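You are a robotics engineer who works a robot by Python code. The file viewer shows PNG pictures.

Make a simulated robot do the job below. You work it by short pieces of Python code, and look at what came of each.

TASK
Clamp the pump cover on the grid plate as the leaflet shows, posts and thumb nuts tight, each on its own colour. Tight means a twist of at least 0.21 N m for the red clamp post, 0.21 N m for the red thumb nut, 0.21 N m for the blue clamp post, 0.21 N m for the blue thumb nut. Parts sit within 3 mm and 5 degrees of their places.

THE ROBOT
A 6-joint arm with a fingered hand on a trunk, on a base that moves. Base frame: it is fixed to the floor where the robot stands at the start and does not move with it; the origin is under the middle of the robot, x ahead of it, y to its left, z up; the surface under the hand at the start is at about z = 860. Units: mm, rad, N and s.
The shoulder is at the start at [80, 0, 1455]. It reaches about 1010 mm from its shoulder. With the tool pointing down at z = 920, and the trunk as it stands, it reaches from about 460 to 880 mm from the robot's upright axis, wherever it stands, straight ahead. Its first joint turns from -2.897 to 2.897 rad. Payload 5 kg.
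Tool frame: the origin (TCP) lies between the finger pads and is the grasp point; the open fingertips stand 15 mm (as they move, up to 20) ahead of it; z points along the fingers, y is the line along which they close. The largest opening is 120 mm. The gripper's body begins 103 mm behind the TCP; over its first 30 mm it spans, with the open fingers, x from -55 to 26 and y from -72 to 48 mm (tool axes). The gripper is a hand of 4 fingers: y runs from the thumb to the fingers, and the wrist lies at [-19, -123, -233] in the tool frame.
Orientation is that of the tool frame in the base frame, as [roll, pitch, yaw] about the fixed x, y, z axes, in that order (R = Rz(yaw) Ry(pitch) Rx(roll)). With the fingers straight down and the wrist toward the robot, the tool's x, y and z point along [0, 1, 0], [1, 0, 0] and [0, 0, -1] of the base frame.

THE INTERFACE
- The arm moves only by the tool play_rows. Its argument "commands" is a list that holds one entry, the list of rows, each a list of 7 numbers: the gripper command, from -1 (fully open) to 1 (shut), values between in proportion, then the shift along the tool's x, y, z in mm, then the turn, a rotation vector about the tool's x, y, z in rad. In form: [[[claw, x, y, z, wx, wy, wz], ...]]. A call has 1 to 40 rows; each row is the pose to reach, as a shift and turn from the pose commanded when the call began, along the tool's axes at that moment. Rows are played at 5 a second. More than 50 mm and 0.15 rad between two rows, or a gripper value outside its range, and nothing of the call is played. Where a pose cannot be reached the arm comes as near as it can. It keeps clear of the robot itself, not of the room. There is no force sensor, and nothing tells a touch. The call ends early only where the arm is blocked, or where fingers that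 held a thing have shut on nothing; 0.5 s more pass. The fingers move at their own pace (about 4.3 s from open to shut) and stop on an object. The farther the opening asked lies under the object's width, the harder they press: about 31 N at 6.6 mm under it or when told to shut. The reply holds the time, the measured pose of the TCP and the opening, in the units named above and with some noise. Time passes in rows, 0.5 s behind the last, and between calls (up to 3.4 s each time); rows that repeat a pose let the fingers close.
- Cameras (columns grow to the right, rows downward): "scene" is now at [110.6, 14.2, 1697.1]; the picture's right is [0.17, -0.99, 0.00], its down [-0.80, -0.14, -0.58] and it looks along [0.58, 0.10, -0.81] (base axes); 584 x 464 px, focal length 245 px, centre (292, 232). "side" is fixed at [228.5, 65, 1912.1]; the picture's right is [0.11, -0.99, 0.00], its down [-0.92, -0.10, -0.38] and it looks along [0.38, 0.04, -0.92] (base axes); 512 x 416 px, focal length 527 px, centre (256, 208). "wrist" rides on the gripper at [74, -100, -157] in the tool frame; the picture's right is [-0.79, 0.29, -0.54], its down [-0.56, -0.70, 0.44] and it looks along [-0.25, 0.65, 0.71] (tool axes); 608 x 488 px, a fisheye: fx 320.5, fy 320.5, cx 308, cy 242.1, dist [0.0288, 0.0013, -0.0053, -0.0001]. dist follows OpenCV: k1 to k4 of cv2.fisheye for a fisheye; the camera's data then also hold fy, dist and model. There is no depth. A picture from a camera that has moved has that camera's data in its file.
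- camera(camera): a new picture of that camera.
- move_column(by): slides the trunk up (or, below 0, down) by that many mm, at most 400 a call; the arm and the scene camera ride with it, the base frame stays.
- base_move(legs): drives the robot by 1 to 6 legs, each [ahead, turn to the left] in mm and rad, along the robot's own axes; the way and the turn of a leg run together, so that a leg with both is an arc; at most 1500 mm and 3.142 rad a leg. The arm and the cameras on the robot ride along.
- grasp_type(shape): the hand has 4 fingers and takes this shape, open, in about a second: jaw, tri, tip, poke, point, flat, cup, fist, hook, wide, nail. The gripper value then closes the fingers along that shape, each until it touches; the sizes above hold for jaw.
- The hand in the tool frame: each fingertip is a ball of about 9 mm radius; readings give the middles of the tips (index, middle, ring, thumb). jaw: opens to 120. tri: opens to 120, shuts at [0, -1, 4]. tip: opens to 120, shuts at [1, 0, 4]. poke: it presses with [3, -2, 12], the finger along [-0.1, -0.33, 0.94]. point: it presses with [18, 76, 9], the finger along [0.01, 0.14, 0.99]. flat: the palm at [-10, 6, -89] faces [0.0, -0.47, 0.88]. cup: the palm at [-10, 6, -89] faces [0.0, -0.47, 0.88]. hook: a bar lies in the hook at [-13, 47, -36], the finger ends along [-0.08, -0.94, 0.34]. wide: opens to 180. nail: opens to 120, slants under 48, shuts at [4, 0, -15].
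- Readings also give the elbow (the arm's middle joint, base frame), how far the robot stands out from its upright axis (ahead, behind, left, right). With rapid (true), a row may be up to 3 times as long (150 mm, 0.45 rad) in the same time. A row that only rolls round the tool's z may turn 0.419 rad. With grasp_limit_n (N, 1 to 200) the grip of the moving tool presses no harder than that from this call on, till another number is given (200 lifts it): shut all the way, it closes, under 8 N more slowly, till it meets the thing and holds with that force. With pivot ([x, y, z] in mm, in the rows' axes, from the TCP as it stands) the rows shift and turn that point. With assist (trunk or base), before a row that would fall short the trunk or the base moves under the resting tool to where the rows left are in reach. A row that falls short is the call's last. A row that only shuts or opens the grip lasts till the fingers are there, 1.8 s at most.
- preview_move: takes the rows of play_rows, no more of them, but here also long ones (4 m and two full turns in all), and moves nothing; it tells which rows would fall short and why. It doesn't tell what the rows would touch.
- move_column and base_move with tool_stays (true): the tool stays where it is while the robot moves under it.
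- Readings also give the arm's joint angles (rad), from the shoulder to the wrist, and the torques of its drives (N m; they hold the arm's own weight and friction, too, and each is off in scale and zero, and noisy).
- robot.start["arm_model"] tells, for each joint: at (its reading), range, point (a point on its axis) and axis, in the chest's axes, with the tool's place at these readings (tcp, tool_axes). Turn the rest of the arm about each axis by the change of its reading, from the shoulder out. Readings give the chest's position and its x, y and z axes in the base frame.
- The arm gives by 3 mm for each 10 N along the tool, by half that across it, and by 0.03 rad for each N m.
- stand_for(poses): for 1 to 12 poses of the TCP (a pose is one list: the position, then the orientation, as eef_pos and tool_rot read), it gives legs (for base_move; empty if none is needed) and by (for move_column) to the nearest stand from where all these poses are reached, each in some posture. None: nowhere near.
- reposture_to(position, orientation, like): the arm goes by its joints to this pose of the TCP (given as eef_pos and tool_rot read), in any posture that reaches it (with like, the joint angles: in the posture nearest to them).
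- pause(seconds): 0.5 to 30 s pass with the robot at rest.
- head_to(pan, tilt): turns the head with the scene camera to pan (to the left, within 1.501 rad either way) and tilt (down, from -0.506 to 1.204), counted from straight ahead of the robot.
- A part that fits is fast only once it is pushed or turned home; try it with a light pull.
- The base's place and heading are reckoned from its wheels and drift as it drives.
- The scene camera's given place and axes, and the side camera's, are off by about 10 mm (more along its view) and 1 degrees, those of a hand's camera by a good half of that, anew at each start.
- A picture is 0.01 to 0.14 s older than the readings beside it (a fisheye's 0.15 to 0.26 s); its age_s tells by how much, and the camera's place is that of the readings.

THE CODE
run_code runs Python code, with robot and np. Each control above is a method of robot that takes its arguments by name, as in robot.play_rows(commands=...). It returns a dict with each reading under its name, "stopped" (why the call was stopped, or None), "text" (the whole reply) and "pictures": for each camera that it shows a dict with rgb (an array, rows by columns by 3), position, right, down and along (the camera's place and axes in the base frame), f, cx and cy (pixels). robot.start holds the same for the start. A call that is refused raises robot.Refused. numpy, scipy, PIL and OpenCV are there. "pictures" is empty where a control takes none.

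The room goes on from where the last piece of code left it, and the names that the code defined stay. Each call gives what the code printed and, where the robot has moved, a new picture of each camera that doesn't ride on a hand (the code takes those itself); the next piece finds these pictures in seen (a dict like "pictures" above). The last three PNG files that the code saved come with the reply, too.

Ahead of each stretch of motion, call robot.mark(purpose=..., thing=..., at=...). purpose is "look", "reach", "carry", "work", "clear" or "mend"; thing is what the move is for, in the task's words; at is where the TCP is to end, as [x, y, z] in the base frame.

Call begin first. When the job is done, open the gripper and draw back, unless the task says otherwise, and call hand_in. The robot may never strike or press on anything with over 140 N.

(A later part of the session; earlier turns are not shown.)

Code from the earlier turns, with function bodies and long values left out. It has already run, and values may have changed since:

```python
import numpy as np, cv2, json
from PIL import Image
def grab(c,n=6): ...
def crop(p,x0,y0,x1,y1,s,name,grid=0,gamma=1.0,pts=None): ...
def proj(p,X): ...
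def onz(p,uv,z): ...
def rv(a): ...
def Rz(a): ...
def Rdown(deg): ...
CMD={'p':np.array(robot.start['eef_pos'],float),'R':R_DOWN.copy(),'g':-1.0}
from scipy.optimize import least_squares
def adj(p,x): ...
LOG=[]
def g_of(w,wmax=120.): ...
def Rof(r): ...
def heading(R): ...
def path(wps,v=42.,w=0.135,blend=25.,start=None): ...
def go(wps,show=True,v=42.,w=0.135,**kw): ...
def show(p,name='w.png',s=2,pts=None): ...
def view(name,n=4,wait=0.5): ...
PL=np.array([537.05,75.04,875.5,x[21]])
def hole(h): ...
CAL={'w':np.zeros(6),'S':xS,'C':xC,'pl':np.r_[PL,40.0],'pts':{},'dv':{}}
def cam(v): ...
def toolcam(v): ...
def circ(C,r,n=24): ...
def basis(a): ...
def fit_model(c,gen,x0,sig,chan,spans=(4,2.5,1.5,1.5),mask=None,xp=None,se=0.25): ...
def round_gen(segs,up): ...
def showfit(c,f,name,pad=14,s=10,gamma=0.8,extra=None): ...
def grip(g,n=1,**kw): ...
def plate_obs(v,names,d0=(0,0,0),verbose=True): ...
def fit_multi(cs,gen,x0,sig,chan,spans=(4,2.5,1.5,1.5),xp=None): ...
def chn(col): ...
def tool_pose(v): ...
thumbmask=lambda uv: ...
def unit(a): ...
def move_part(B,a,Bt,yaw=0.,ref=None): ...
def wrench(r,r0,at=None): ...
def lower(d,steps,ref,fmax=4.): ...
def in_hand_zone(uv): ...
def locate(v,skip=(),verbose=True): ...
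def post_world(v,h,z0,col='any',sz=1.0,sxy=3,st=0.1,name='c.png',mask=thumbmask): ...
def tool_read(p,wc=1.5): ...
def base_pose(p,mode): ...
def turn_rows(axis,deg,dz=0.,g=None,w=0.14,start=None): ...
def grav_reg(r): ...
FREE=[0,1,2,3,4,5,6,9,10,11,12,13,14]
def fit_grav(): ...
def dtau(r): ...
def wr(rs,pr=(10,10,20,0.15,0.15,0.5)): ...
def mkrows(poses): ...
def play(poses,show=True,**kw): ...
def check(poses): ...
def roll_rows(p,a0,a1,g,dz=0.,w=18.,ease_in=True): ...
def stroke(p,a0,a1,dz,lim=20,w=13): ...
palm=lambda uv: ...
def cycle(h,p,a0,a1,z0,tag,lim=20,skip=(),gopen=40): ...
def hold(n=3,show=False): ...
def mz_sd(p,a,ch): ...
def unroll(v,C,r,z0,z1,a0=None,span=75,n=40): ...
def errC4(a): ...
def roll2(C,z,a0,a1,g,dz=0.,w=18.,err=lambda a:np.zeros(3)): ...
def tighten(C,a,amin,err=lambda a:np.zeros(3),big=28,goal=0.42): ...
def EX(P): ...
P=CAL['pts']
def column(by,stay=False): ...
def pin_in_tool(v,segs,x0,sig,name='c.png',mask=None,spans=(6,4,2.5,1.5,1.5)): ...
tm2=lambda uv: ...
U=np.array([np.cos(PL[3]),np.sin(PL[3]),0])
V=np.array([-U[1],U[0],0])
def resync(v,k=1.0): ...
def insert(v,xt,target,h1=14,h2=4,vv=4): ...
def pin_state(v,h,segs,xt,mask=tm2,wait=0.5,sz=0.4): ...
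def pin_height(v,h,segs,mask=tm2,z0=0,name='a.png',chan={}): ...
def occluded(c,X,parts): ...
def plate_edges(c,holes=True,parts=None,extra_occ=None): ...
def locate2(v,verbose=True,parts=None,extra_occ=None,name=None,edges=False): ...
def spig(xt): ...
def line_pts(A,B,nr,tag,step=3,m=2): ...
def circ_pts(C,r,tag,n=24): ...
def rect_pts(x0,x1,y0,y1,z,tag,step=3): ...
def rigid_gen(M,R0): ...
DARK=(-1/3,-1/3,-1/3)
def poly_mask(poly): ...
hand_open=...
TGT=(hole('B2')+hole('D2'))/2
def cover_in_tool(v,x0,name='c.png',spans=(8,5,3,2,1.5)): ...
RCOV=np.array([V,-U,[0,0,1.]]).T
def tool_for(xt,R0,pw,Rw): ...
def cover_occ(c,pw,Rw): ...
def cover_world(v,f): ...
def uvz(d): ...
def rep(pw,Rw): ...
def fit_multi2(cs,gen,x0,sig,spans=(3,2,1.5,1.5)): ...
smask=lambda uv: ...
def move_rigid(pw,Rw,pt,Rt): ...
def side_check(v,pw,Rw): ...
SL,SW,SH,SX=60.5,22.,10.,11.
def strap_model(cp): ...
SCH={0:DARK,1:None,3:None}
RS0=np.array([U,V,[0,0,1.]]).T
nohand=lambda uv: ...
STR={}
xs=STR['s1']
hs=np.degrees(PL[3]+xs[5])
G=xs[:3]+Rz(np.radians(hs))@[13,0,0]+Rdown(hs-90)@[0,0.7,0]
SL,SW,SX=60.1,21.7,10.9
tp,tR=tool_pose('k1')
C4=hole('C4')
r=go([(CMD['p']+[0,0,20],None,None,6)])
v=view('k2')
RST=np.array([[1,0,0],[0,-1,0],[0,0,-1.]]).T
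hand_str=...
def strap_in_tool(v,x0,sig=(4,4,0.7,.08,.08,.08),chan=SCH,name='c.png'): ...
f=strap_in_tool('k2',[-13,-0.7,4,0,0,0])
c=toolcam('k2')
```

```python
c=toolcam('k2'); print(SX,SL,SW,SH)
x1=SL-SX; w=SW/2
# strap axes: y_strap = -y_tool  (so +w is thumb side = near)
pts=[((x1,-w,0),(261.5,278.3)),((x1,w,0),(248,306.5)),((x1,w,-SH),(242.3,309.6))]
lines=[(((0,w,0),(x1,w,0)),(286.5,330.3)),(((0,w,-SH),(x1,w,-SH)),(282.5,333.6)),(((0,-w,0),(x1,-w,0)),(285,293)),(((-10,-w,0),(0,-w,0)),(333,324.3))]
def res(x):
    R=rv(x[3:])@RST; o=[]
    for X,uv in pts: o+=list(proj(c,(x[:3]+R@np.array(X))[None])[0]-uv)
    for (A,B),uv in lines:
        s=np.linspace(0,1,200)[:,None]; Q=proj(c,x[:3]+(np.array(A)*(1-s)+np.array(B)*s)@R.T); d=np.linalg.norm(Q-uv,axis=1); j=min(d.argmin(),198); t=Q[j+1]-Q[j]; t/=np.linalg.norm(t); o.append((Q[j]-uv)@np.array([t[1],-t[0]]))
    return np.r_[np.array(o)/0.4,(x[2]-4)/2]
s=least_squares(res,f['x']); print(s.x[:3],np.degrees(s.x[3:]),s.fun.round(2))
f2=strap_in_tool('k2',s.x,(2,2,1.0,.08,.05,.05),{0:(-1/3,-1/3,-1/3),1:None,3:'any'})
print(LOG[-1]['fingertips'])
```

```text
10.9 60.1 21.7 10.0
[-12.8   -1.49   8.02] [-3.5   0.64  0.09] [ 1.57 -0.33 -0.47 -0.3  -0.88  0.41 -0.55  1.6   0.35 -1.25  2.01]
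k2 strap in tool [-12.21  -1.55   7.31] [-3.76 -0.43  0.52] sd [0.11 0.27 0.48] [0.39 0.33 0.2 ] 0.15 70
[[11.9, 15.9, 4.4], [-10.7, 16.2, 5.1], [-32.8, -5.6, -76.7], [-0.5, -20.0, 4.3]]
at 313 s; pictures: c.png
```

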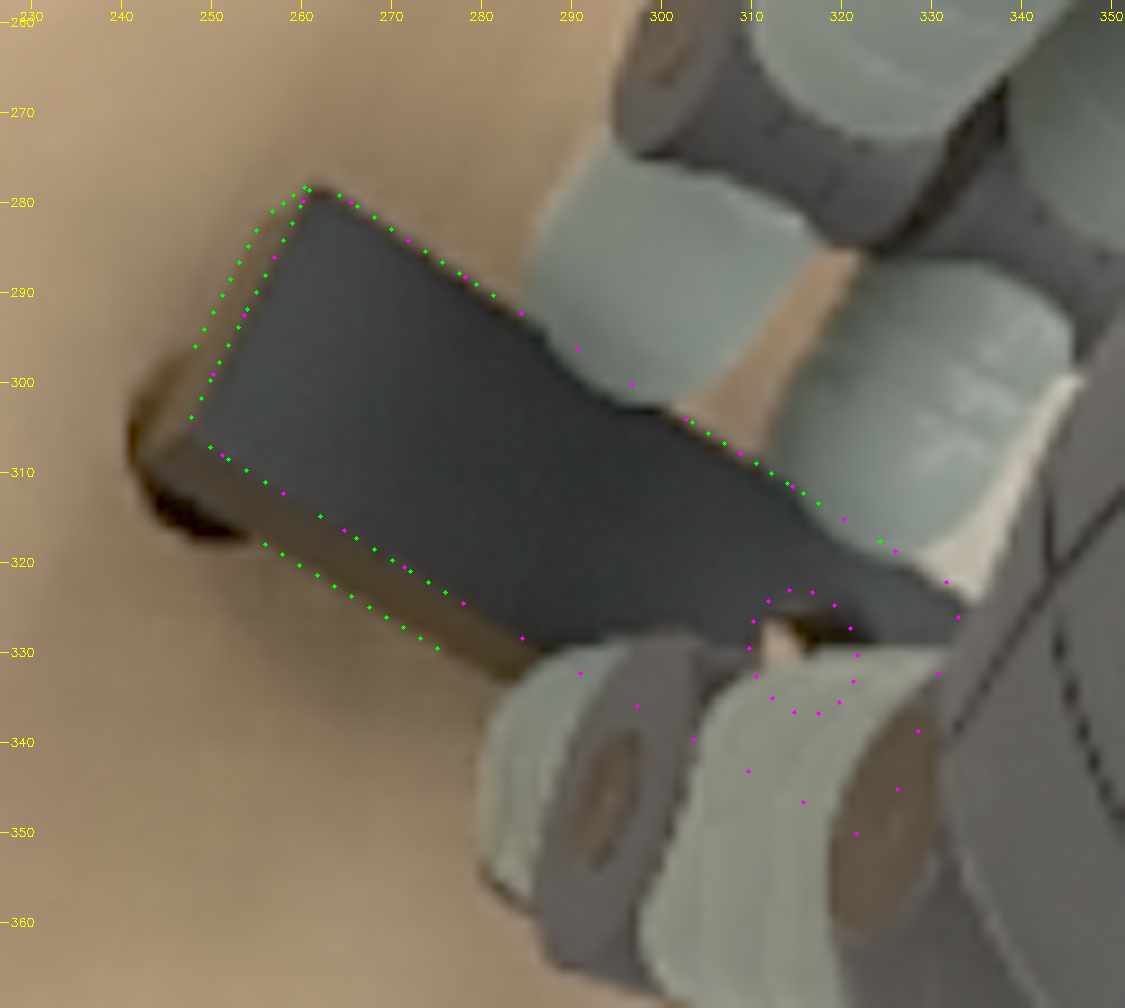

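```python
c=cam('k1'); x=STR['s1']
X=np.array([e[0] for e in circ_pts((0,0,0),4.7,1,14)+rect_pts(-SX,SL-SX,-SW/2,SW/2,0,0,5)+rect_pts(-SX,SL-SX,-SW/2,SW/2,-SH,0,5)])
uv=proj(c,x[:3]+X@(rv(x[3:])@RS0).T)
x0,y0=uv.min(0).astype(int)-12; x1_,y1_=uv.max(0).astype(int)+12
a=crop(c,x0,y0,x1_,y1_,11,'a.png',10,0.5)
a=a.copy()
for q in uv: cv2.circle(a,(int((q[0]-x0+.5)*11),int((q[1]-y0+.5)*11)),2,(255,0,255),-1)
Image.fromarray(a).save('b.png')
print(tool_pose('k1'),x)
for r in LOG[-8:]: print(r['time'] if 'time' in r else '',r['eef_pos'],r['finger_gap'],r['fingertips'])
```

```text
(array([756.16, -74.27, 913.7 ]), array([[ 0.95,  0.32, -0.  ],
       [ 0.32, -0.95,  0.  ],
       [-0.  , -0.  , -1.  ]])) [742.84 -77.02 894.02   0.    -0.     0.  ]
 [554.9, 39.2, 957.3] 44.5 [[12.6, 30.7, 4.8], [-10.9, 30.8, 5.3], [-32.8, -8.3, -66.3], [-0.8, -33.5, 3.0]]
 [554.5, 39.2, 957.3] 44.5 [[12.6, 30.7, 4.8], [-10.9, 30.8, 5.3], [-32.8, -8.3, -66.3], [-0.8, -33.5, 3.0]]
 [756.4, -74.6, 913.1] 38.0 [[10.8, 28.6, 5.8], [-10.4, 28.6, 3.6], [-32.8, -8.3, -66.3], [0.3, -29.3, 3.7]]
 [756.2, -74.7, 912.9] 38.0 [[10.8, 28.6, 5.8], [-10.4, 28.6, 3.6], [-32.8, -8.3, -66.3], [0.3, -29.3, 3.7]]
 [756.7, -75.2, 898.9] 31.1 [[11.1, 23.9, 4.0], [-10.8, 24.9, 4.6], [-32.8, -8.3, -66.3], [0.0, -24.0, 3.2]]
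 [754.3, -73.0, 898.6] 15.1 [[11.9, 15.9, 4.4], [-11.5, 16.1, 4.1], [-33.2, -7.8, -71.6], [-0.5, -20.0, 4.3]]
 [754.0, -74.3, 915.5] 14.2 [[11.9, 15.9, 4.4], [-10.7, 16.2, 5.1], [-32.8, -5.6, -76.7], [-0.5, -20.0, 4.3]]
 [754.2, -74.2, 915.5] 14.2 [[11.9, 15.9, 4.4], [-10.7, 16.2, 5.1], [-32.8, -5.6, -76.7], [-0.5, -20.0, 4.3]]
at 313 s; pictures: a.png, b.png
```

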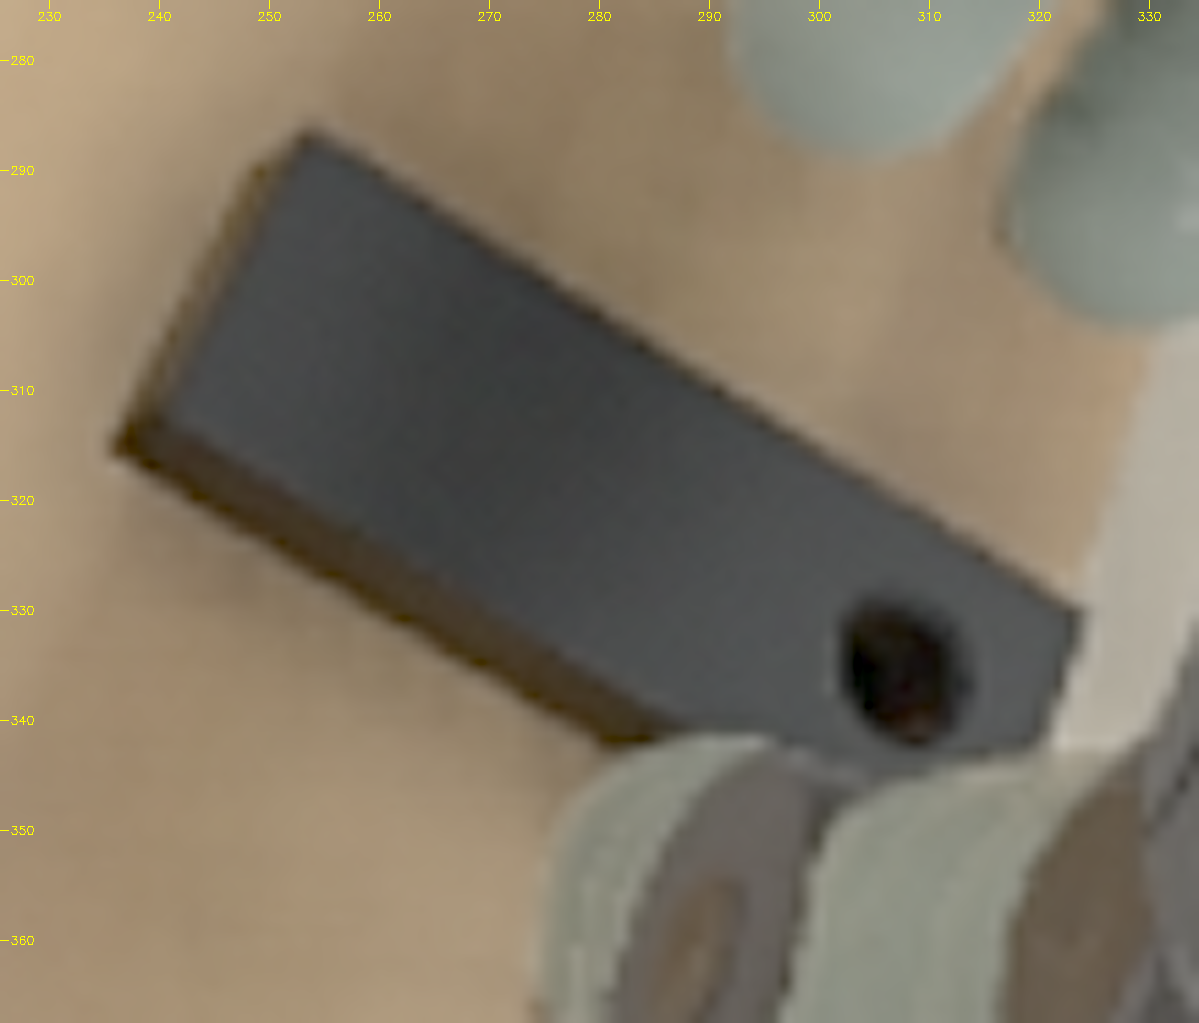

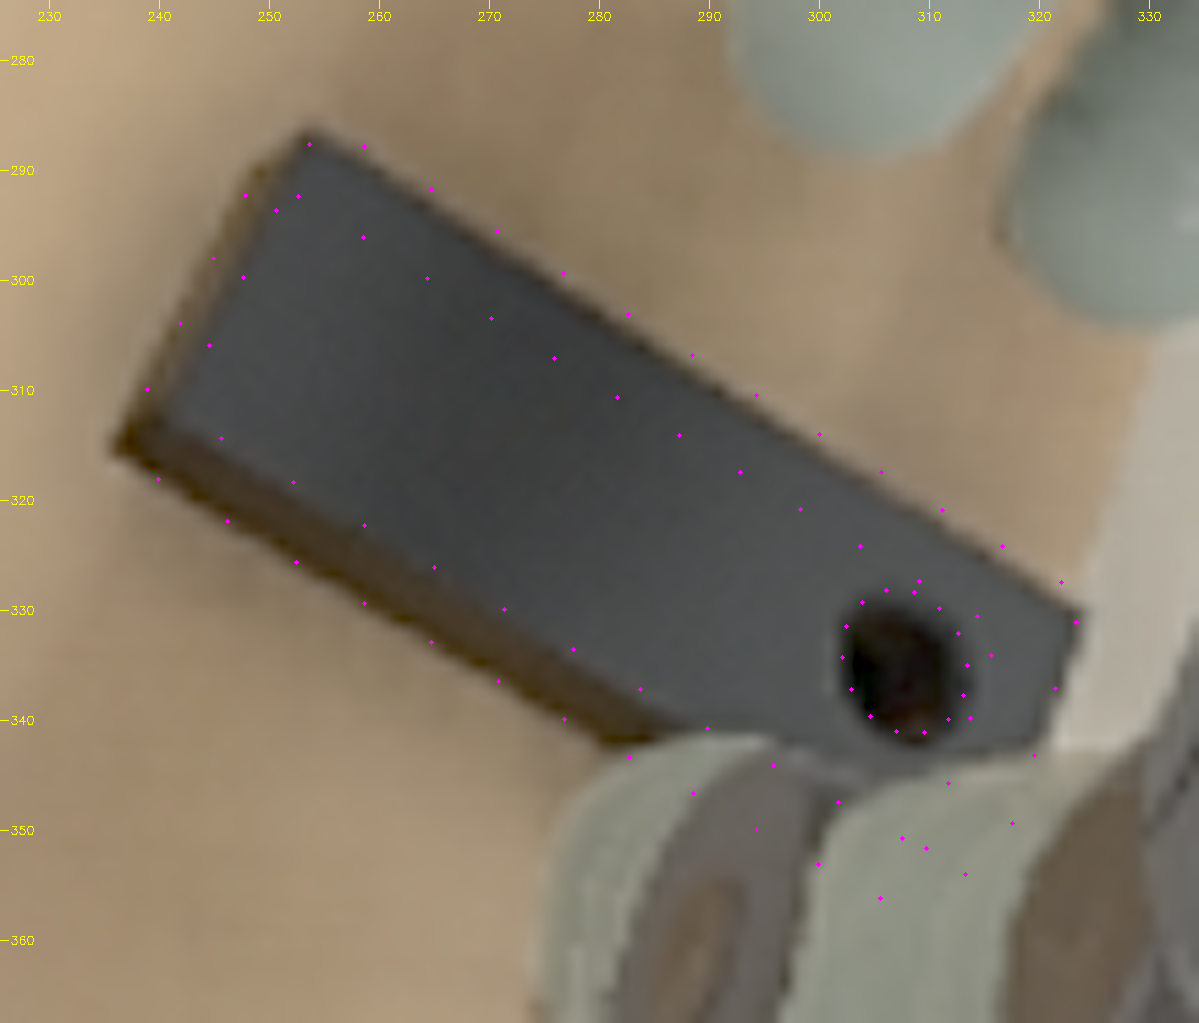

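```python
def strap_gen_dims(R0,zb):
    # x: cx,cy,yaw,SL,SW,SH,SX,RH,zb
    def build(x,cp):
        cx,cy,yw,L,W,H,X0,RH,z=x; R=Rz(yw)@R0; o=np.array([cx,cy,z+H]); E=[]
        a,b,w=-X0,L-X0,W/2
        def ln(A,B,n,tag,k):
            A=np.array(A,float);B=np.array(B,float)
            return [(o+R@(A+(B-A)*s),R@unit(B-A),R@np.array(n,float),tag) for s in np.linspace(0.08,0.92,k)]
        E+=ln((a,w,-H),(b,w,-H),(0,1,0),0,30)+ln((a,w,0),(b,w,0),(0,1,0),3,30)+ln((a,-w,0),(b,-w,0),(0,-1,0),0,30)
        E+=ln((b,-w,-H),(b,w,-H),(1,0,0),0,12)+ln((b,-w,0),(b,w,0),(1,0,0),3,12)+ln((a,-w,0),(a,w,0),(-1,0,0),0,12)
        for t in np.linspace(0,2*np.pi,24,endpoint=False):
            n=np.array([np.cos(t),np.sin(t),0]); E.append((o+R@(RH*n),R@np.cross([0,0,1],n),R@n,1))
        return E
    def gen(x,cp): return build(x,cp),(lambda X,x1,y:np.array([e[0] for e in build(y,cp)]))
    return gen
BR=(-0.7,0,0.7)
c=cam('k1'); x=STR['s1']
F=fit_model(c,strap_gen_dims(RS0,0),[x[0]-0.5,x[1]-0.5,0,60,21.5,8,11,4.7,883.3],[3,3,.05,2,2,2,2,1,0.5],{0:DARK,1:DARK,3:BR},mask=hand_open)
print(F['x'],F['sd'],F['med'],F['n'],[ (t,(F['tag']==t).sum(),np.round(np.median(np.abs(F['e'][F['tag']==t])),2)) for t in (0,1,3) if (F['tag']==t).any()]); showfit(c,F,'a.png',gamma=0.5)
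print(DARK)
```

```text
[741.96 -77.83  -0.    60.91  22.96   7.51  10.09   4.48 883.33] [0.84 0.43 0.   1.48 0.22 0.35 1.48 0.83 0.5 ] 0.09095757776172612 73 [(0, np.int64(57), np.float64(0.09)), (1, np.int64(5), np.float64(0.33)), (3, np.int64(11), np.float64(0.07))]
(-0.3333333333333333, -0.3333333333333333, -0.3333333333333333)
at 313 s; pictures: a.png
```

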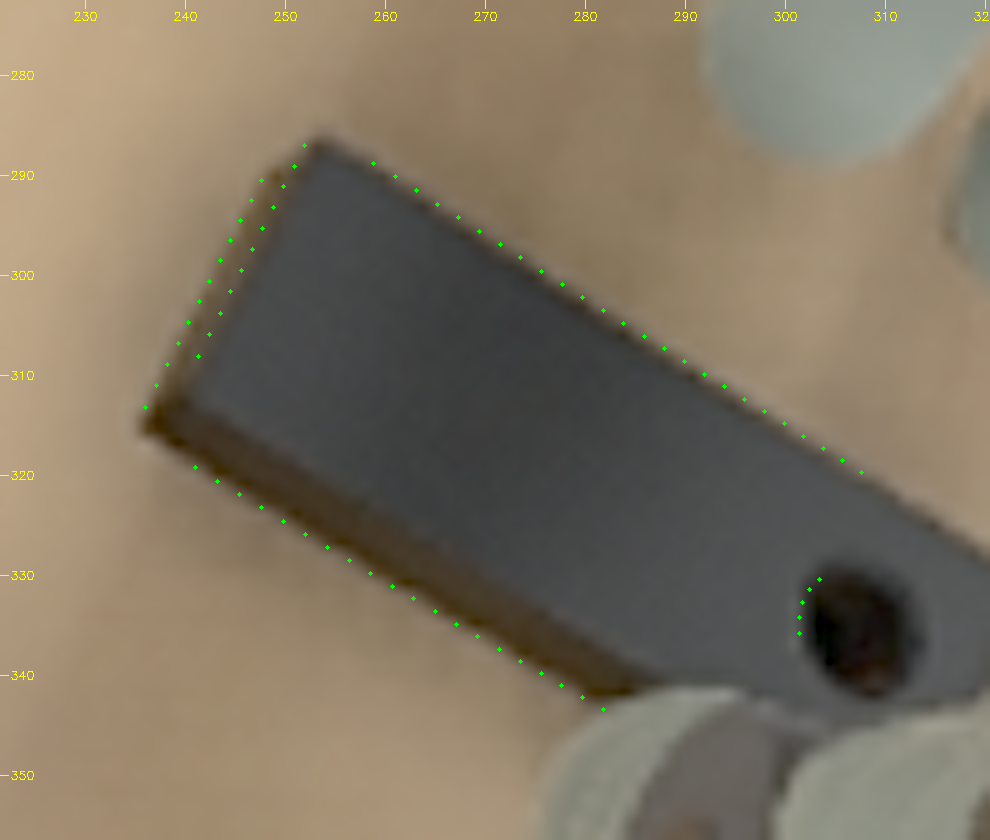

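```python
def polymask(poly,m=1.5):
    poly=np.array(poly,np.int32); return lambda uv:np.array([cv2.pointPolygonTest(poly,(float(a),float(b)),True)<-m for a,b in uv])
m1=polymask([(272,400),(274,352),(282,343),(292,341),(305,346),(320,343),(400,343),(400,400)],1)
BR=(-3,0,3); D3=(-0.7,-0.7,-0.7)
F=fit_model(c,strap_gen_dims(RS0,0),[x[0]-0.5,x[1]-0.5,0,60,22,8,11,4.7,883.3],[3,3,.05,2,2,2,2,1,0.5],{0:DARK,1:D3,3:BR},mask=m1)
print(F['x'],F['sd'],F['med'],F['n'],[ (t,(F['tag']==t).sum(),np.round(np.median(np.abs(F['e'][F['tag']==t])),2)) for t in (0,1,3) if (F['tag']==t).any()]); showfit(c,F,'a.png',gamma=0.5)
```

```text
[741.97 -77.4    0.    62.42  22.01   9.09  11.59   4.96 883.36] [0.17 0.31 0.   0.2  0.09 0.13 0.13 0.05 0.5 ] 0.1346661958314454 120 [(0, np.int64(66), np.float64(0.1)), (1, np.int64(23), np.float64(0.21)), (3, np.int64(31), np.float64(0.14))]
at 313 s; pictures: a.png
```

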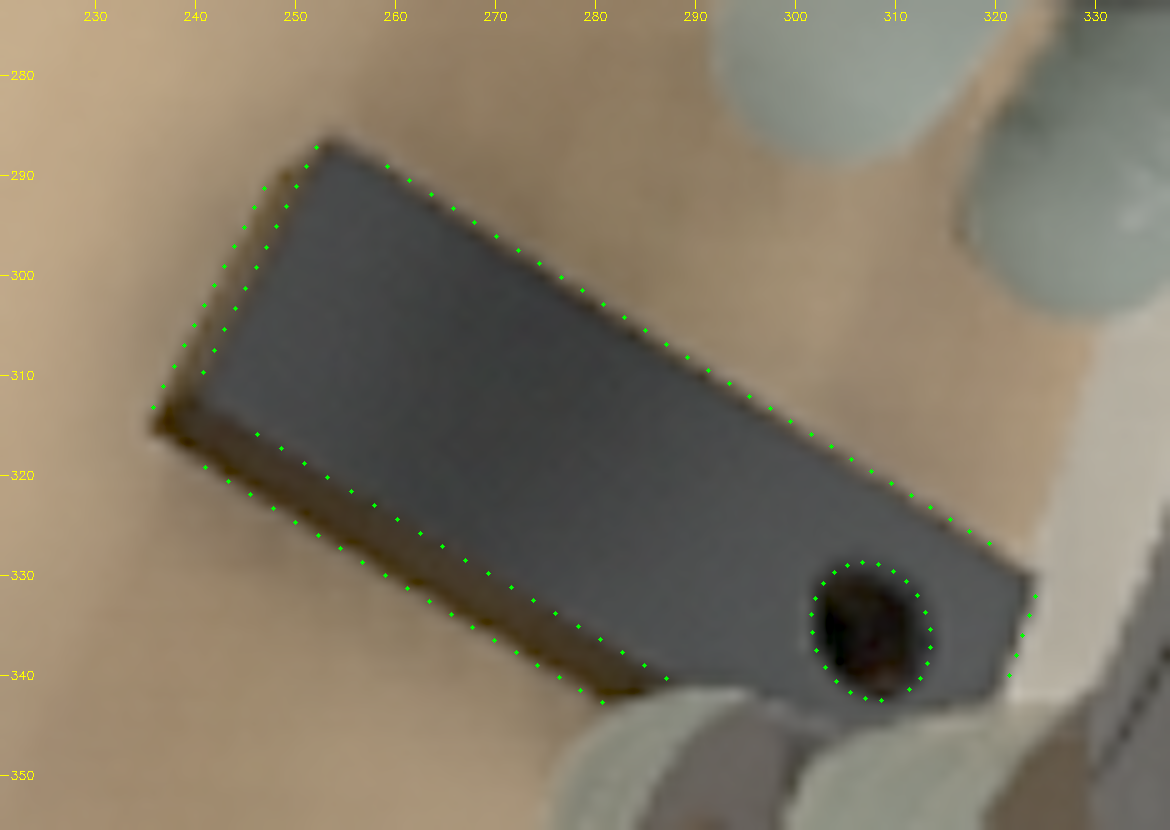

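```python
SL,SW,SH,SX,RH=62.4,22.0,9.1,11.6,4.96
def strap_model2(cp):
    E=[];a,b,w,H=-SX,SL-SX,SW/2,SH
    def ln(A,B,n,tag,k):
        A=np.array(A,float);B=np.array(B,float)
        return [((A+(B-A)*s),unit(B-A),np.array(n,float),tag) for s in np.linspace(0.05,0.95,k)]
    for A,B,n,k in (((a,w),(b,w),(0,1,0),36),((a,-w),(b,-w),(0,-1,0),36),((a,-w),(a,w),(-1,0,0),13),((b,-w),(b,w),(1,0,0),13)):
        d=(cp-np.r_[A,0])@np.array(n,float)
        if d>0: E+=ln(np.r_[A,-H],np.r_[B,-H],n,0,k)
        if d>15: E+=ln(np.r_[A,0],np.r_[B,0],n,3,k)
        if d<=0: E+=ln(np.r_[A,0],np.r_[B,0],n,0,k)
    for t in np.linspace(0,2*np.pi,36,endpoint=False):
        n=np.array([np.cos(t),np.sin(t),0]); E.append((RH*n,np.cross([0,0,1],n),n,1))
    return E
ma=polymask([(275,380),(279,345),(283,335),(290,329),(300,327),(310,329),(332,329),(340,305),(400,305),(400,380)],1)
mb=polymask([(284,290),(290,301),(300,304),(308,297),(316,285),(290,270)],1.5); mc=polymask([(312,305),(316,316),(324,320),(334,317),(345,300),(320,285)],1.5)
mstr=lambda uv: ma(uv)&mb(uv)&mc(uv)
def strap_in_tool2(v,x0,sig=(3,3,0.7,.08,.05,.05),chan={0:DARK,1:D3,3:BR},name='c.png',mask=mstr):
    c=toolcam(v); f=fit_model(c,rigid_gen(strap_model2,RST),x0,sig,chan,spans=(4,2.5,1.5,1.5),mask=mask)
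    print(v,'strap in tool',f['x'][:3],np.degrees(f['x'][3:]),'sd',f['sd'][:3],np.degrees(f['sd'][3:]),f['med'].round(2),f['n'],[ (t,(f['tag']==t).sum()) for t in (0,1,3)])
    R=rv(f['x'][3:])@RST; X=circ((0,0,0),RH,18)
    if name: showfit(c,f,name,pad=20,gamma=0.55,extra=proj(c,f['x'][:3]+X@R.T))
    return f
f2=strap_in_tool2('k2',[-13.5,-2.2,7,-0.04,0,0])
```

```text
k2 strap in tool [-13.56  -1.81   6.77] [-1.91  0.52 -0.  ] sd [0.1  0.22 0.38] [0.33 0.31 0.19] 0.06 74 [(0, np.int64(37)), (1, np.int64(7)), (3, np.int64(30))]
at 313 s; pictures: c.png
```

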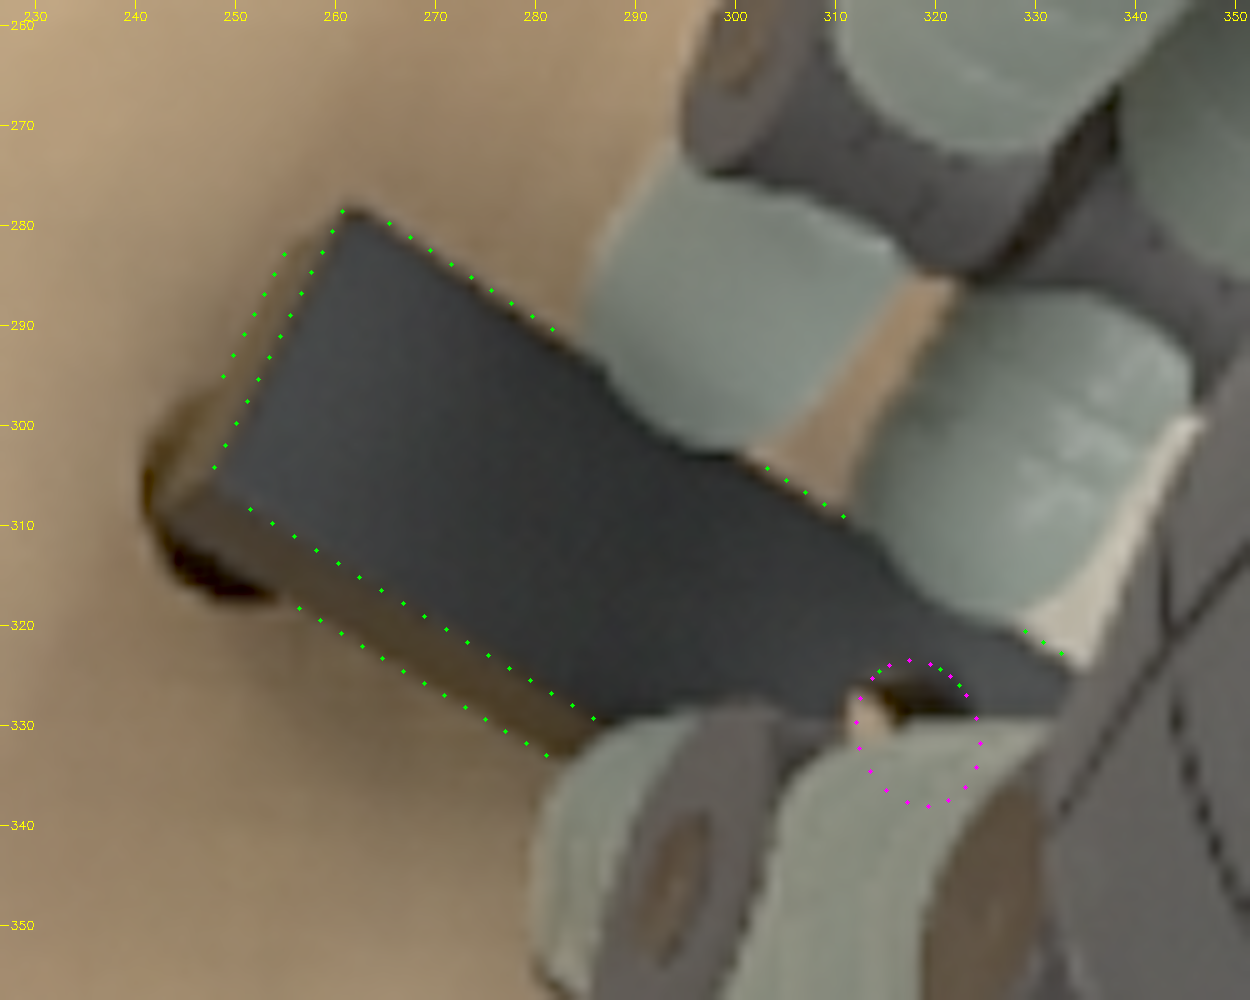

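```python
XS=np.array([-13.25,-1.9,6.8,np.radians(-1.5),0,0])
RSB=Rz(np.pi)@RS0
C4=hole('C4'); C1=hole('C1')
pt,Rt=tool_for(np.r_[XS[:3],0,0,0],RST,np.r_[C4[:2],944.7+SH+9],RSB); print(pt,heading(Rt))
robot.mark(purpose='carry',thing='clamp strap',at=[float(pt[0]),float(pt[1]),935.0])
p0=CMD['p'].copy()
wps=[(p0+0.2*(pt-p0)*[1,1,0]-15*U+[0,0,35],-40,None),(p0+0.55*(pt-p0)*[1,1,0]-15*U+[0,0,58],20,None),(p0+0.85*(pt-p0)*[1,1,0]-5*U+[0,0,58],75,None),(pt,Rt,None)]
ps=path(wps); print(len(ps),check(ps))
r=go(wps); FREE.append(len(LOG)-1)
view('k3'); locate2('k3',extra_occ=cover_occ(cam('k3'),TGT+[0,0,35],RCOV),name='w.png')
f3=strap_in_tool2('k3',f2['x'],chan={0:'any',1:None,3:BR})
tp,tR=tool_pose('k3'); print(tp,heading(tR),tp+tR@XS[:3]-C4)
```

```text
[577.4   96.04 969.6 ] 108.53593547276951
25 True
t=316.3 pos=[620.   41.3 974.9] err=[ 42.6  -54.74   5.3 ] head=48.9 rerr(mrad)=[    6.15    -4.43 -1040.09] gap=0.0 tau=[-0.19 13.54 11.42  1.48  0.94 -0.06] chest=[-0.0, 0.3, 1517.8] stop=stopped in row 17: the held thing left the tool; the commanded pose is now the measured one
!! t: 316.3
eef_pos: [620.0, 41.3, 974.9]
tool_rot: [3.135, 0.003, 2.425]
finger_gap: 0.0
shape: tri
fingertips: [[10.8, 6.5, 4.9], [-11.9, 7.0, 4.8], [-32.2, -7.6, -65.9], [-0.3, -9.6, 4.8]]
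joint angles: [0.134, 0.262, 0.0, 1.632, 0.532, -1.506, -0.92]
joint torques: [-0.19, 13.54, 0.71, 11.42, 1.48, 0.94, -0.06]
elbow: [221.3, -20.4, 1136.9]
joints allow a turn about the tool's z of: [2.618, -1.222]
trunk travel left (down, up): [-798.0, 42.0]
robot x, y, heading: [3.5, -1.6, -0.001]
stands out: [689.0, 296.0, 338.0, 338.0]
chest position: [-0.0, 0.3, 1517.8]
chest axes: [[1.0, 0.0, -0.0001], [0.0, 1.0, -0.0001], [0.0001, 0.0001, 1.0]]
head pan, tilt: [0.173, 0.946]
stopped in row 17: the held thing left the tool; the commanded pose is now the measured one
Traceback (most recent call last):
  File "code92", line 10, in <module>
    r=go(wps); FREE.append(len(LOG)-1)
  File "code8", line 48, in go
    return play(ps,show,**kw)
  File "code34", line 18, in play
    print('!!',r['text']); raise RuntimeError('move ended early')
                           ^^^^^^^^^^^^^^^^^^^^^^^^^^^^^^^^^^^^^^
RuntimeError: move ended early
at 316 s; pictures: scene, side
```

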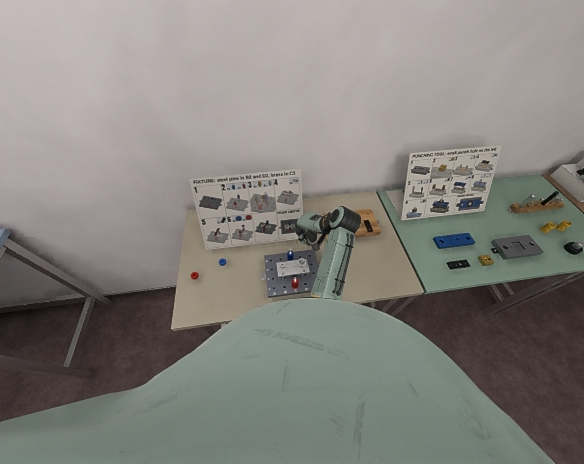

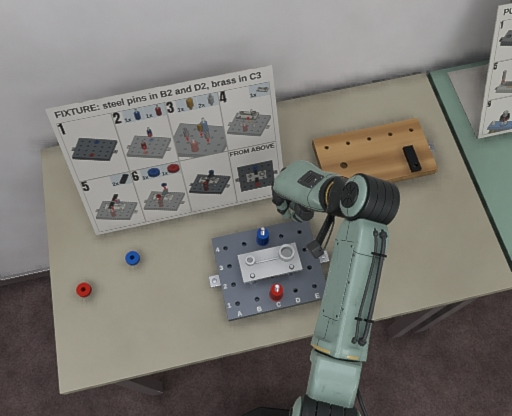

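```python
r=LOG[-1]; CMD['p']=np.array(r['eef_pos'],float); CMD['R']=Rof(r)
view('m1',wait=0); show(cam('m1'),'w.png')
S=adj(grab('side',6),CAL['S']); crop(S,190,100,450,360,5,'s.png',20,0.8)
```

```text
at 316 s; pictures: w.png, s.png
```

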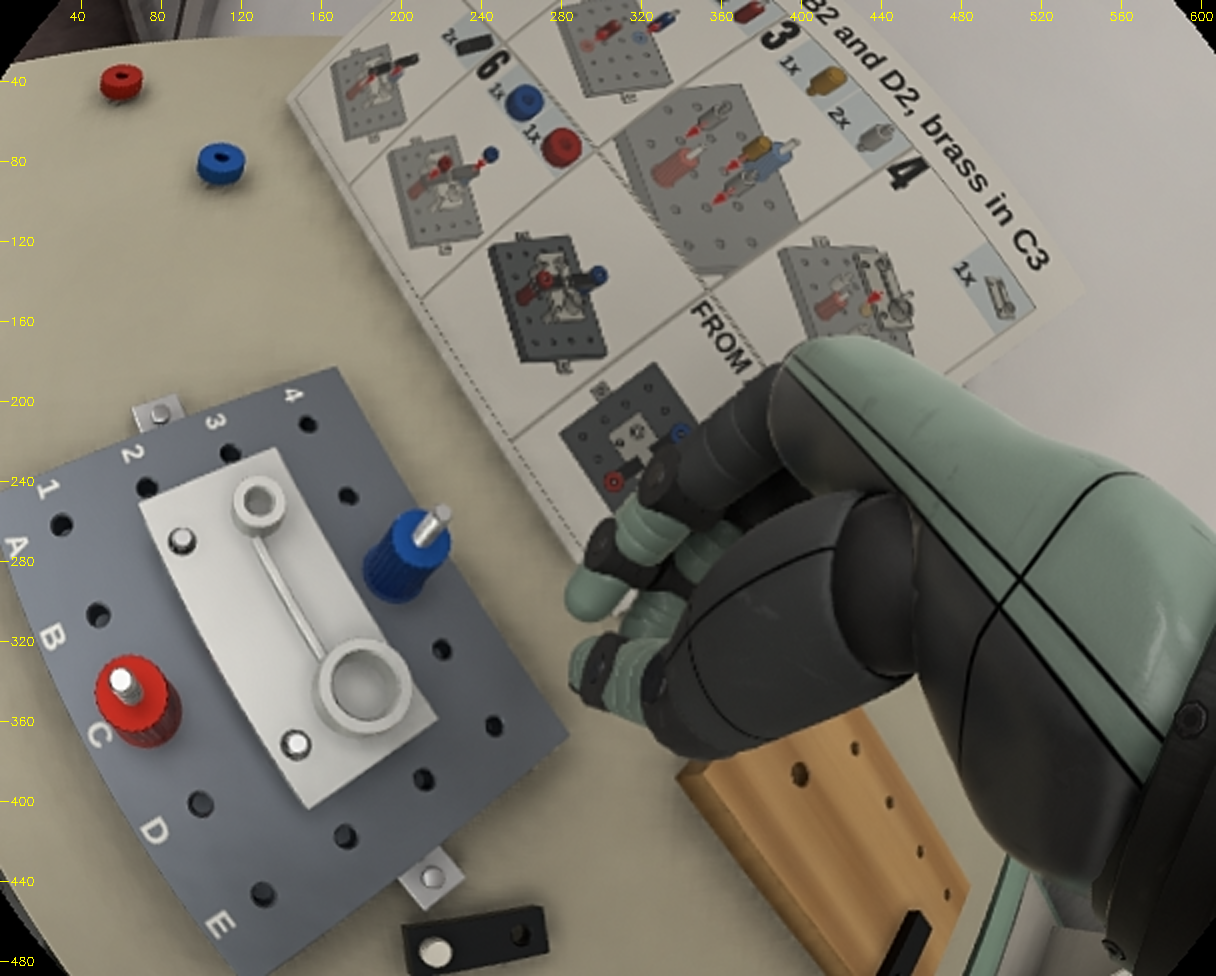

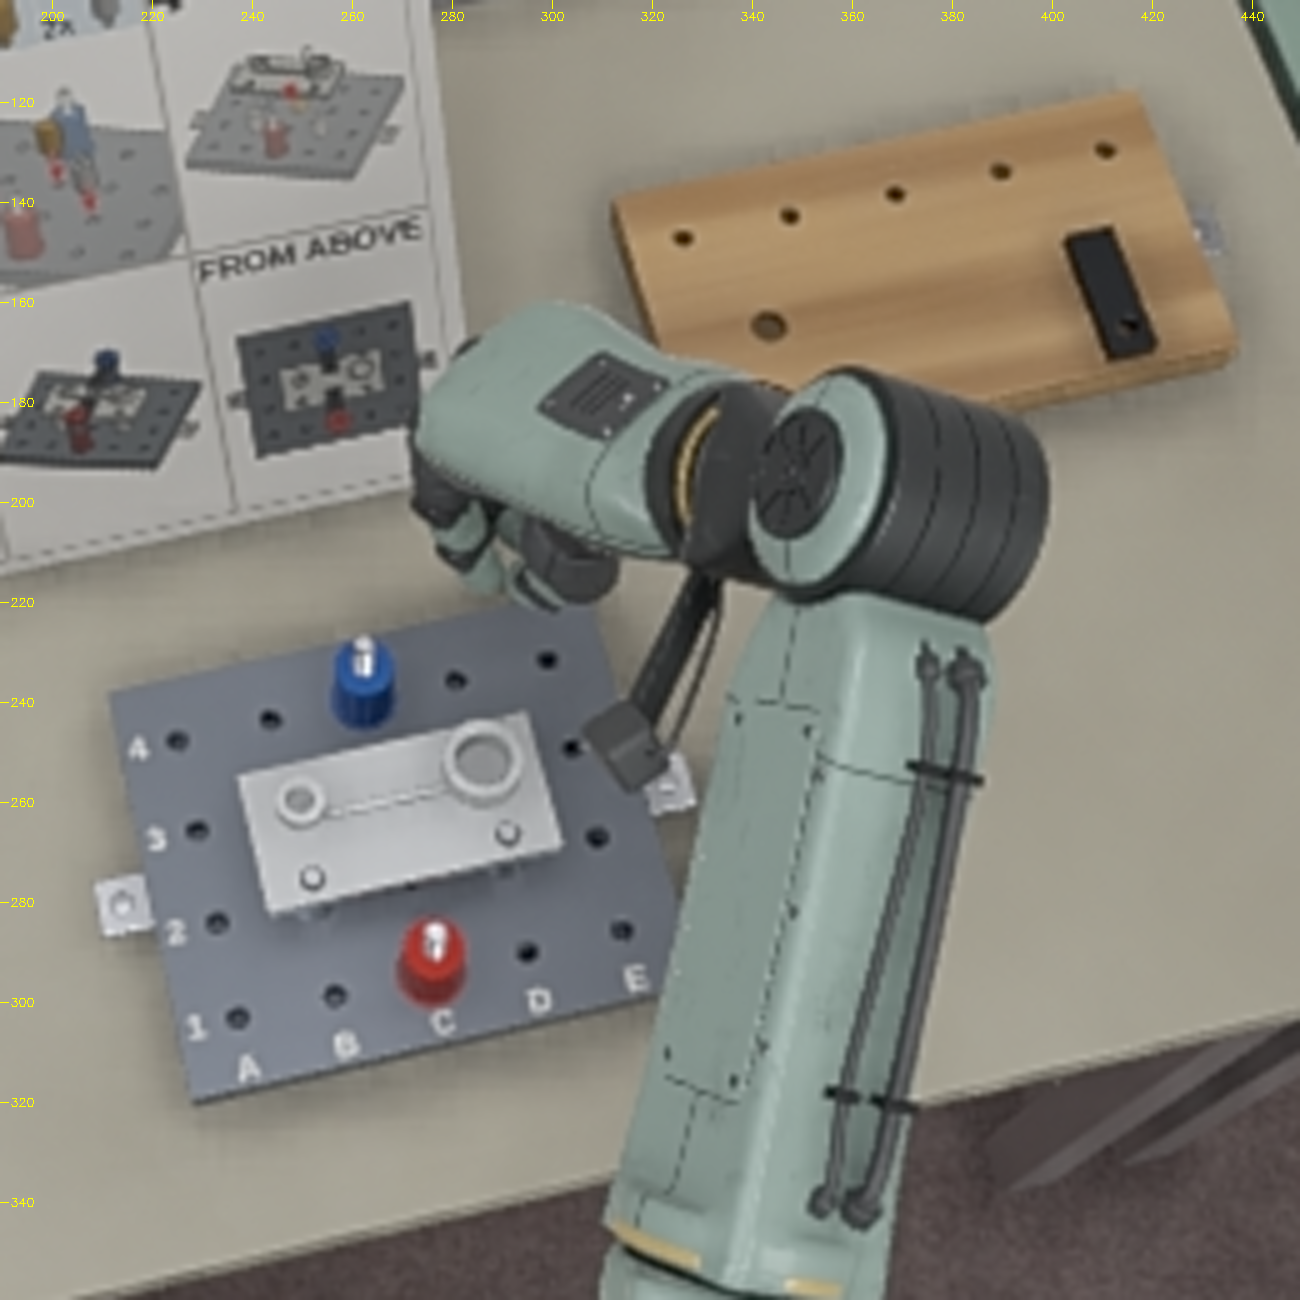

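```python
locate2('m1',extra_occ=cover_occ(cam('m1'),TGT+[0,0,35],RCOV))
c=cam('m1'); crop(c,185,415,295,488,11,'a.png',10,0.55)
crop(c,150,0,320,200,6,'b.png',20,0.8)
for nm,uv,z in (('pad',(217.5,476),875),('hole',(259.5,467),870),('c1',(200.5,462),870),('c2',(271,453),870),('c3',(274,472),870)):
    q=onz(c,uv,z); print(nm,q,uvz(q-PL))
```

```text
m1 dv [1.91 0.64 0.19] [-0.1  -0.29  1.33] 9 med 0.54
Traceback (most recent call last):
  File "code94", line 6, in <module>
    q=onz(c,uv,z); print(nm,q,uvz(q-PL))
                                  ~^~~
ValueError: operands could not be broadcast together with shapes (3,) (4,)
at 316 s; pictures: a.png, b.png
```

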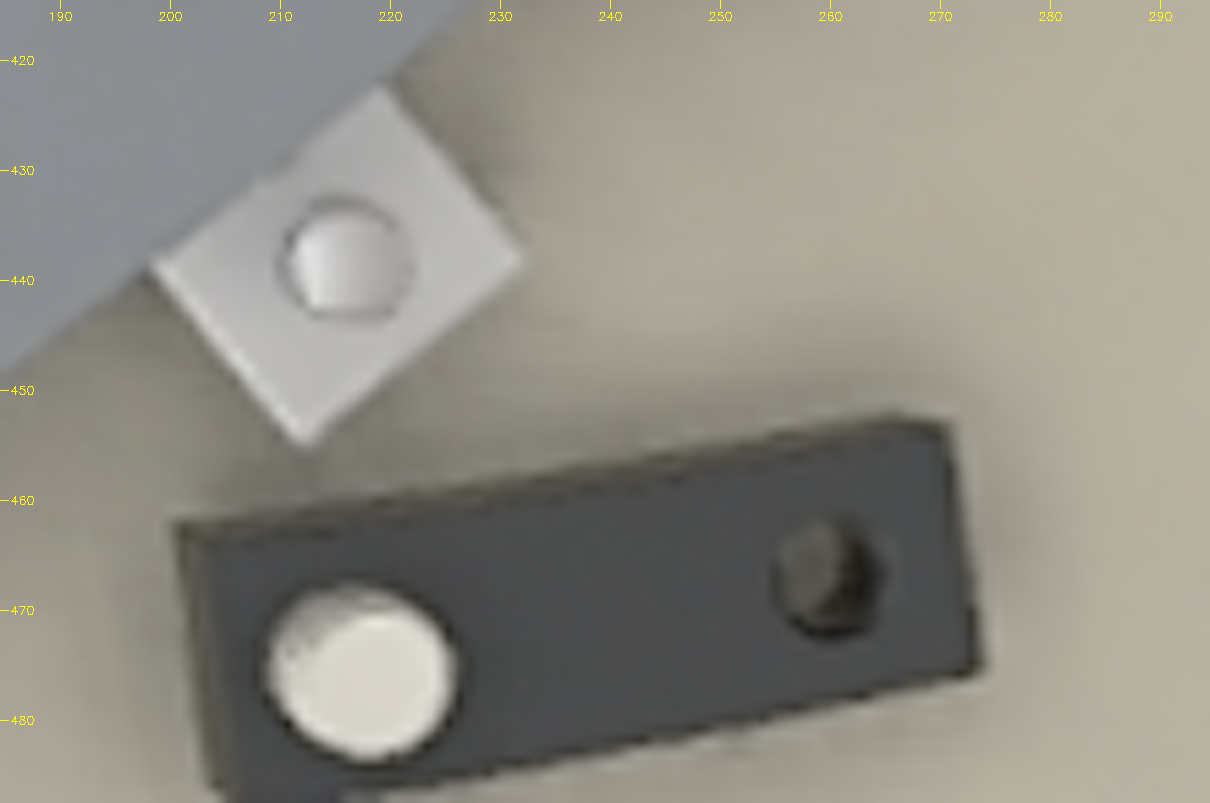

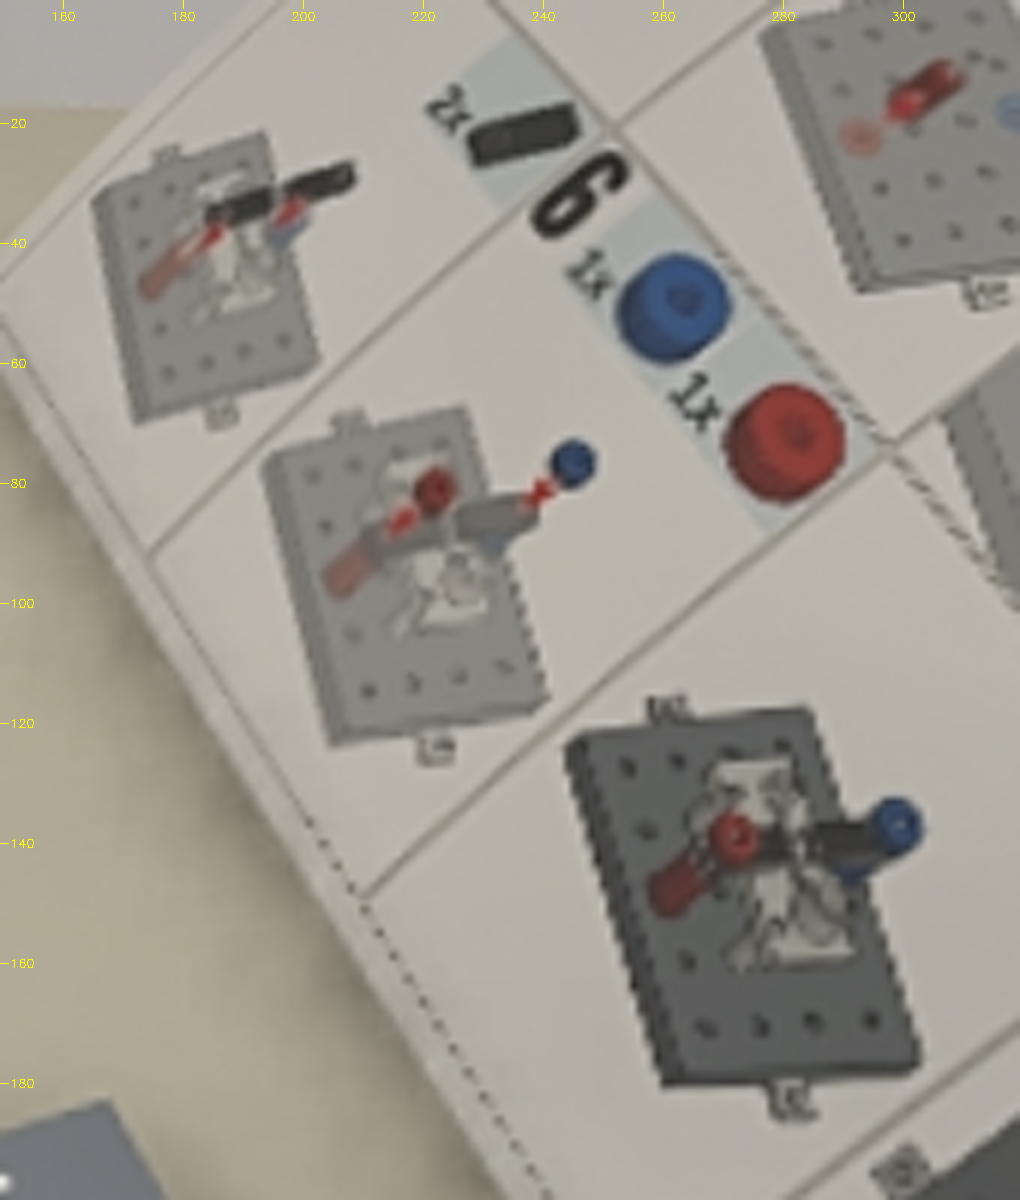

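```python
c=cam('m1'); PL3=np.array(PL[:3])
for nm,uv,z in (('pad',(218.5,477),875),('hole',(259.7,467),870),('c1',(203.5,464),870),('c2',(271,453.3),870),('c3',(274,475.5),870),('lug1',(212,455),864),('lug2',(232.3,438),864),('lug3',(219,422.5),864),('lug4',(198,438.5),864)):
    q=onz(c,uv,z); print(nm,q,uvz(q-PL3))
h=onz(c,(259.7,467),870); pd=onz(c,(218.5,477),875); d=unit(np.r_[(pd-h)[:2],0]); print(np.degrees(np.arctan2(d[1],d[0])),np.linalg.norm((pd-h)[:2]))
R0=np.c_[d,np.cross([0,0,1],d),[0,0,1]]
F=fit_model(c,rigid_gen(strap_model2,R0),np.r_[h,0,0,0],[3,3,5,.005,.005,.1],{0:DARK,1:D3,3:BR},mask=lambda uv:uv[:,1]<485)
print(F['x'],F['sd'],F['med'],F['n']); showfit(c,F,'a.png',gamma=0.5)
STR['d1']=(F['x'][:3],rv(F['x'][3:])@R0)
am=robot.start['arm_model']; print(am if not isinstance(am,dict) else {k:v for k,v in am.items()})
```

```text
pad [552.97 -25.65 875.  ] [ -15.1  -105.71   -3.07]
hole [591.22 -21.54 870.  ] [  22.48 -113.97   -8.07]
c1 [542.74 -15.02 870.  ] [-21.42 -92.38  -8.07]
c2 [602.72 -10.37 870.  ] [  36.93 -107.04   -8.07]
c3 [604.07 -31.03 870.  ] [  31.64 -127.05   -8.07]
lug1 [551.9   -8.72 864.  ] [-10.73 -89.32 -14.07]
lug2 [570.34   5.2  864.  ] [ 11.18 -81.98 -14.07]
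lug3 [559.11  18.98 864.  ] [  4.92 -65.35 -14.07]
lug4 [540.66   5.61 864.  ] [-16.84 -72.16 -14.07]
-173.8642891800479 38.47732105538739
[594.41 -22.44 865.18  -0.01  -0.    -0.02] [0.16 0.09 0.41 0.   0.   0.  ] 0.1519386663358874 158
{'at': [-0.54367, 0.62238, 0.0, 1.78425, -0.32673, -1.82055, 0.36617], 'range': [[-2.86234, 2.86234], [-1.15192, 2.16421], [0.0, 0.0], [0.03491, 2.56563], [-2.86234, 2.86234], [-2.00713, 2.00713], [-3.00197, 3.00197]], 'point': [[79.9, -0.2, 105.1], [79.9, -0.1, 0.1], [140.8, 36.7, -99.2], [309.9, 138.9, -308.1], [396.9, 191.5, -253.4], [529.5, 271.6, -81.9], [571.6, 271.7, -137.8]], 'axis': [[0.0001, 0.0001, -1.0], [0.5173, -0.8558, 0.0], [0.0, 0.0, 0.0], [0.5173, -0.8558, 0.0], [0.5738, 0.3468, 0.7419], [0.2862, -0.9337, 0.2151], [0.6018, 0.0004, -0.7987]], 'slides': [False, False, False, False, False, False, False], 'tcp': [652.4, 291.2, -314.9], 'tool_axes': [[-0.0003, 1.0, 0.0003], [1.0, 0.0003, 0.0], [0.0, 0.0003, -1.0]]}
at 316 s; pictures: a.png
```

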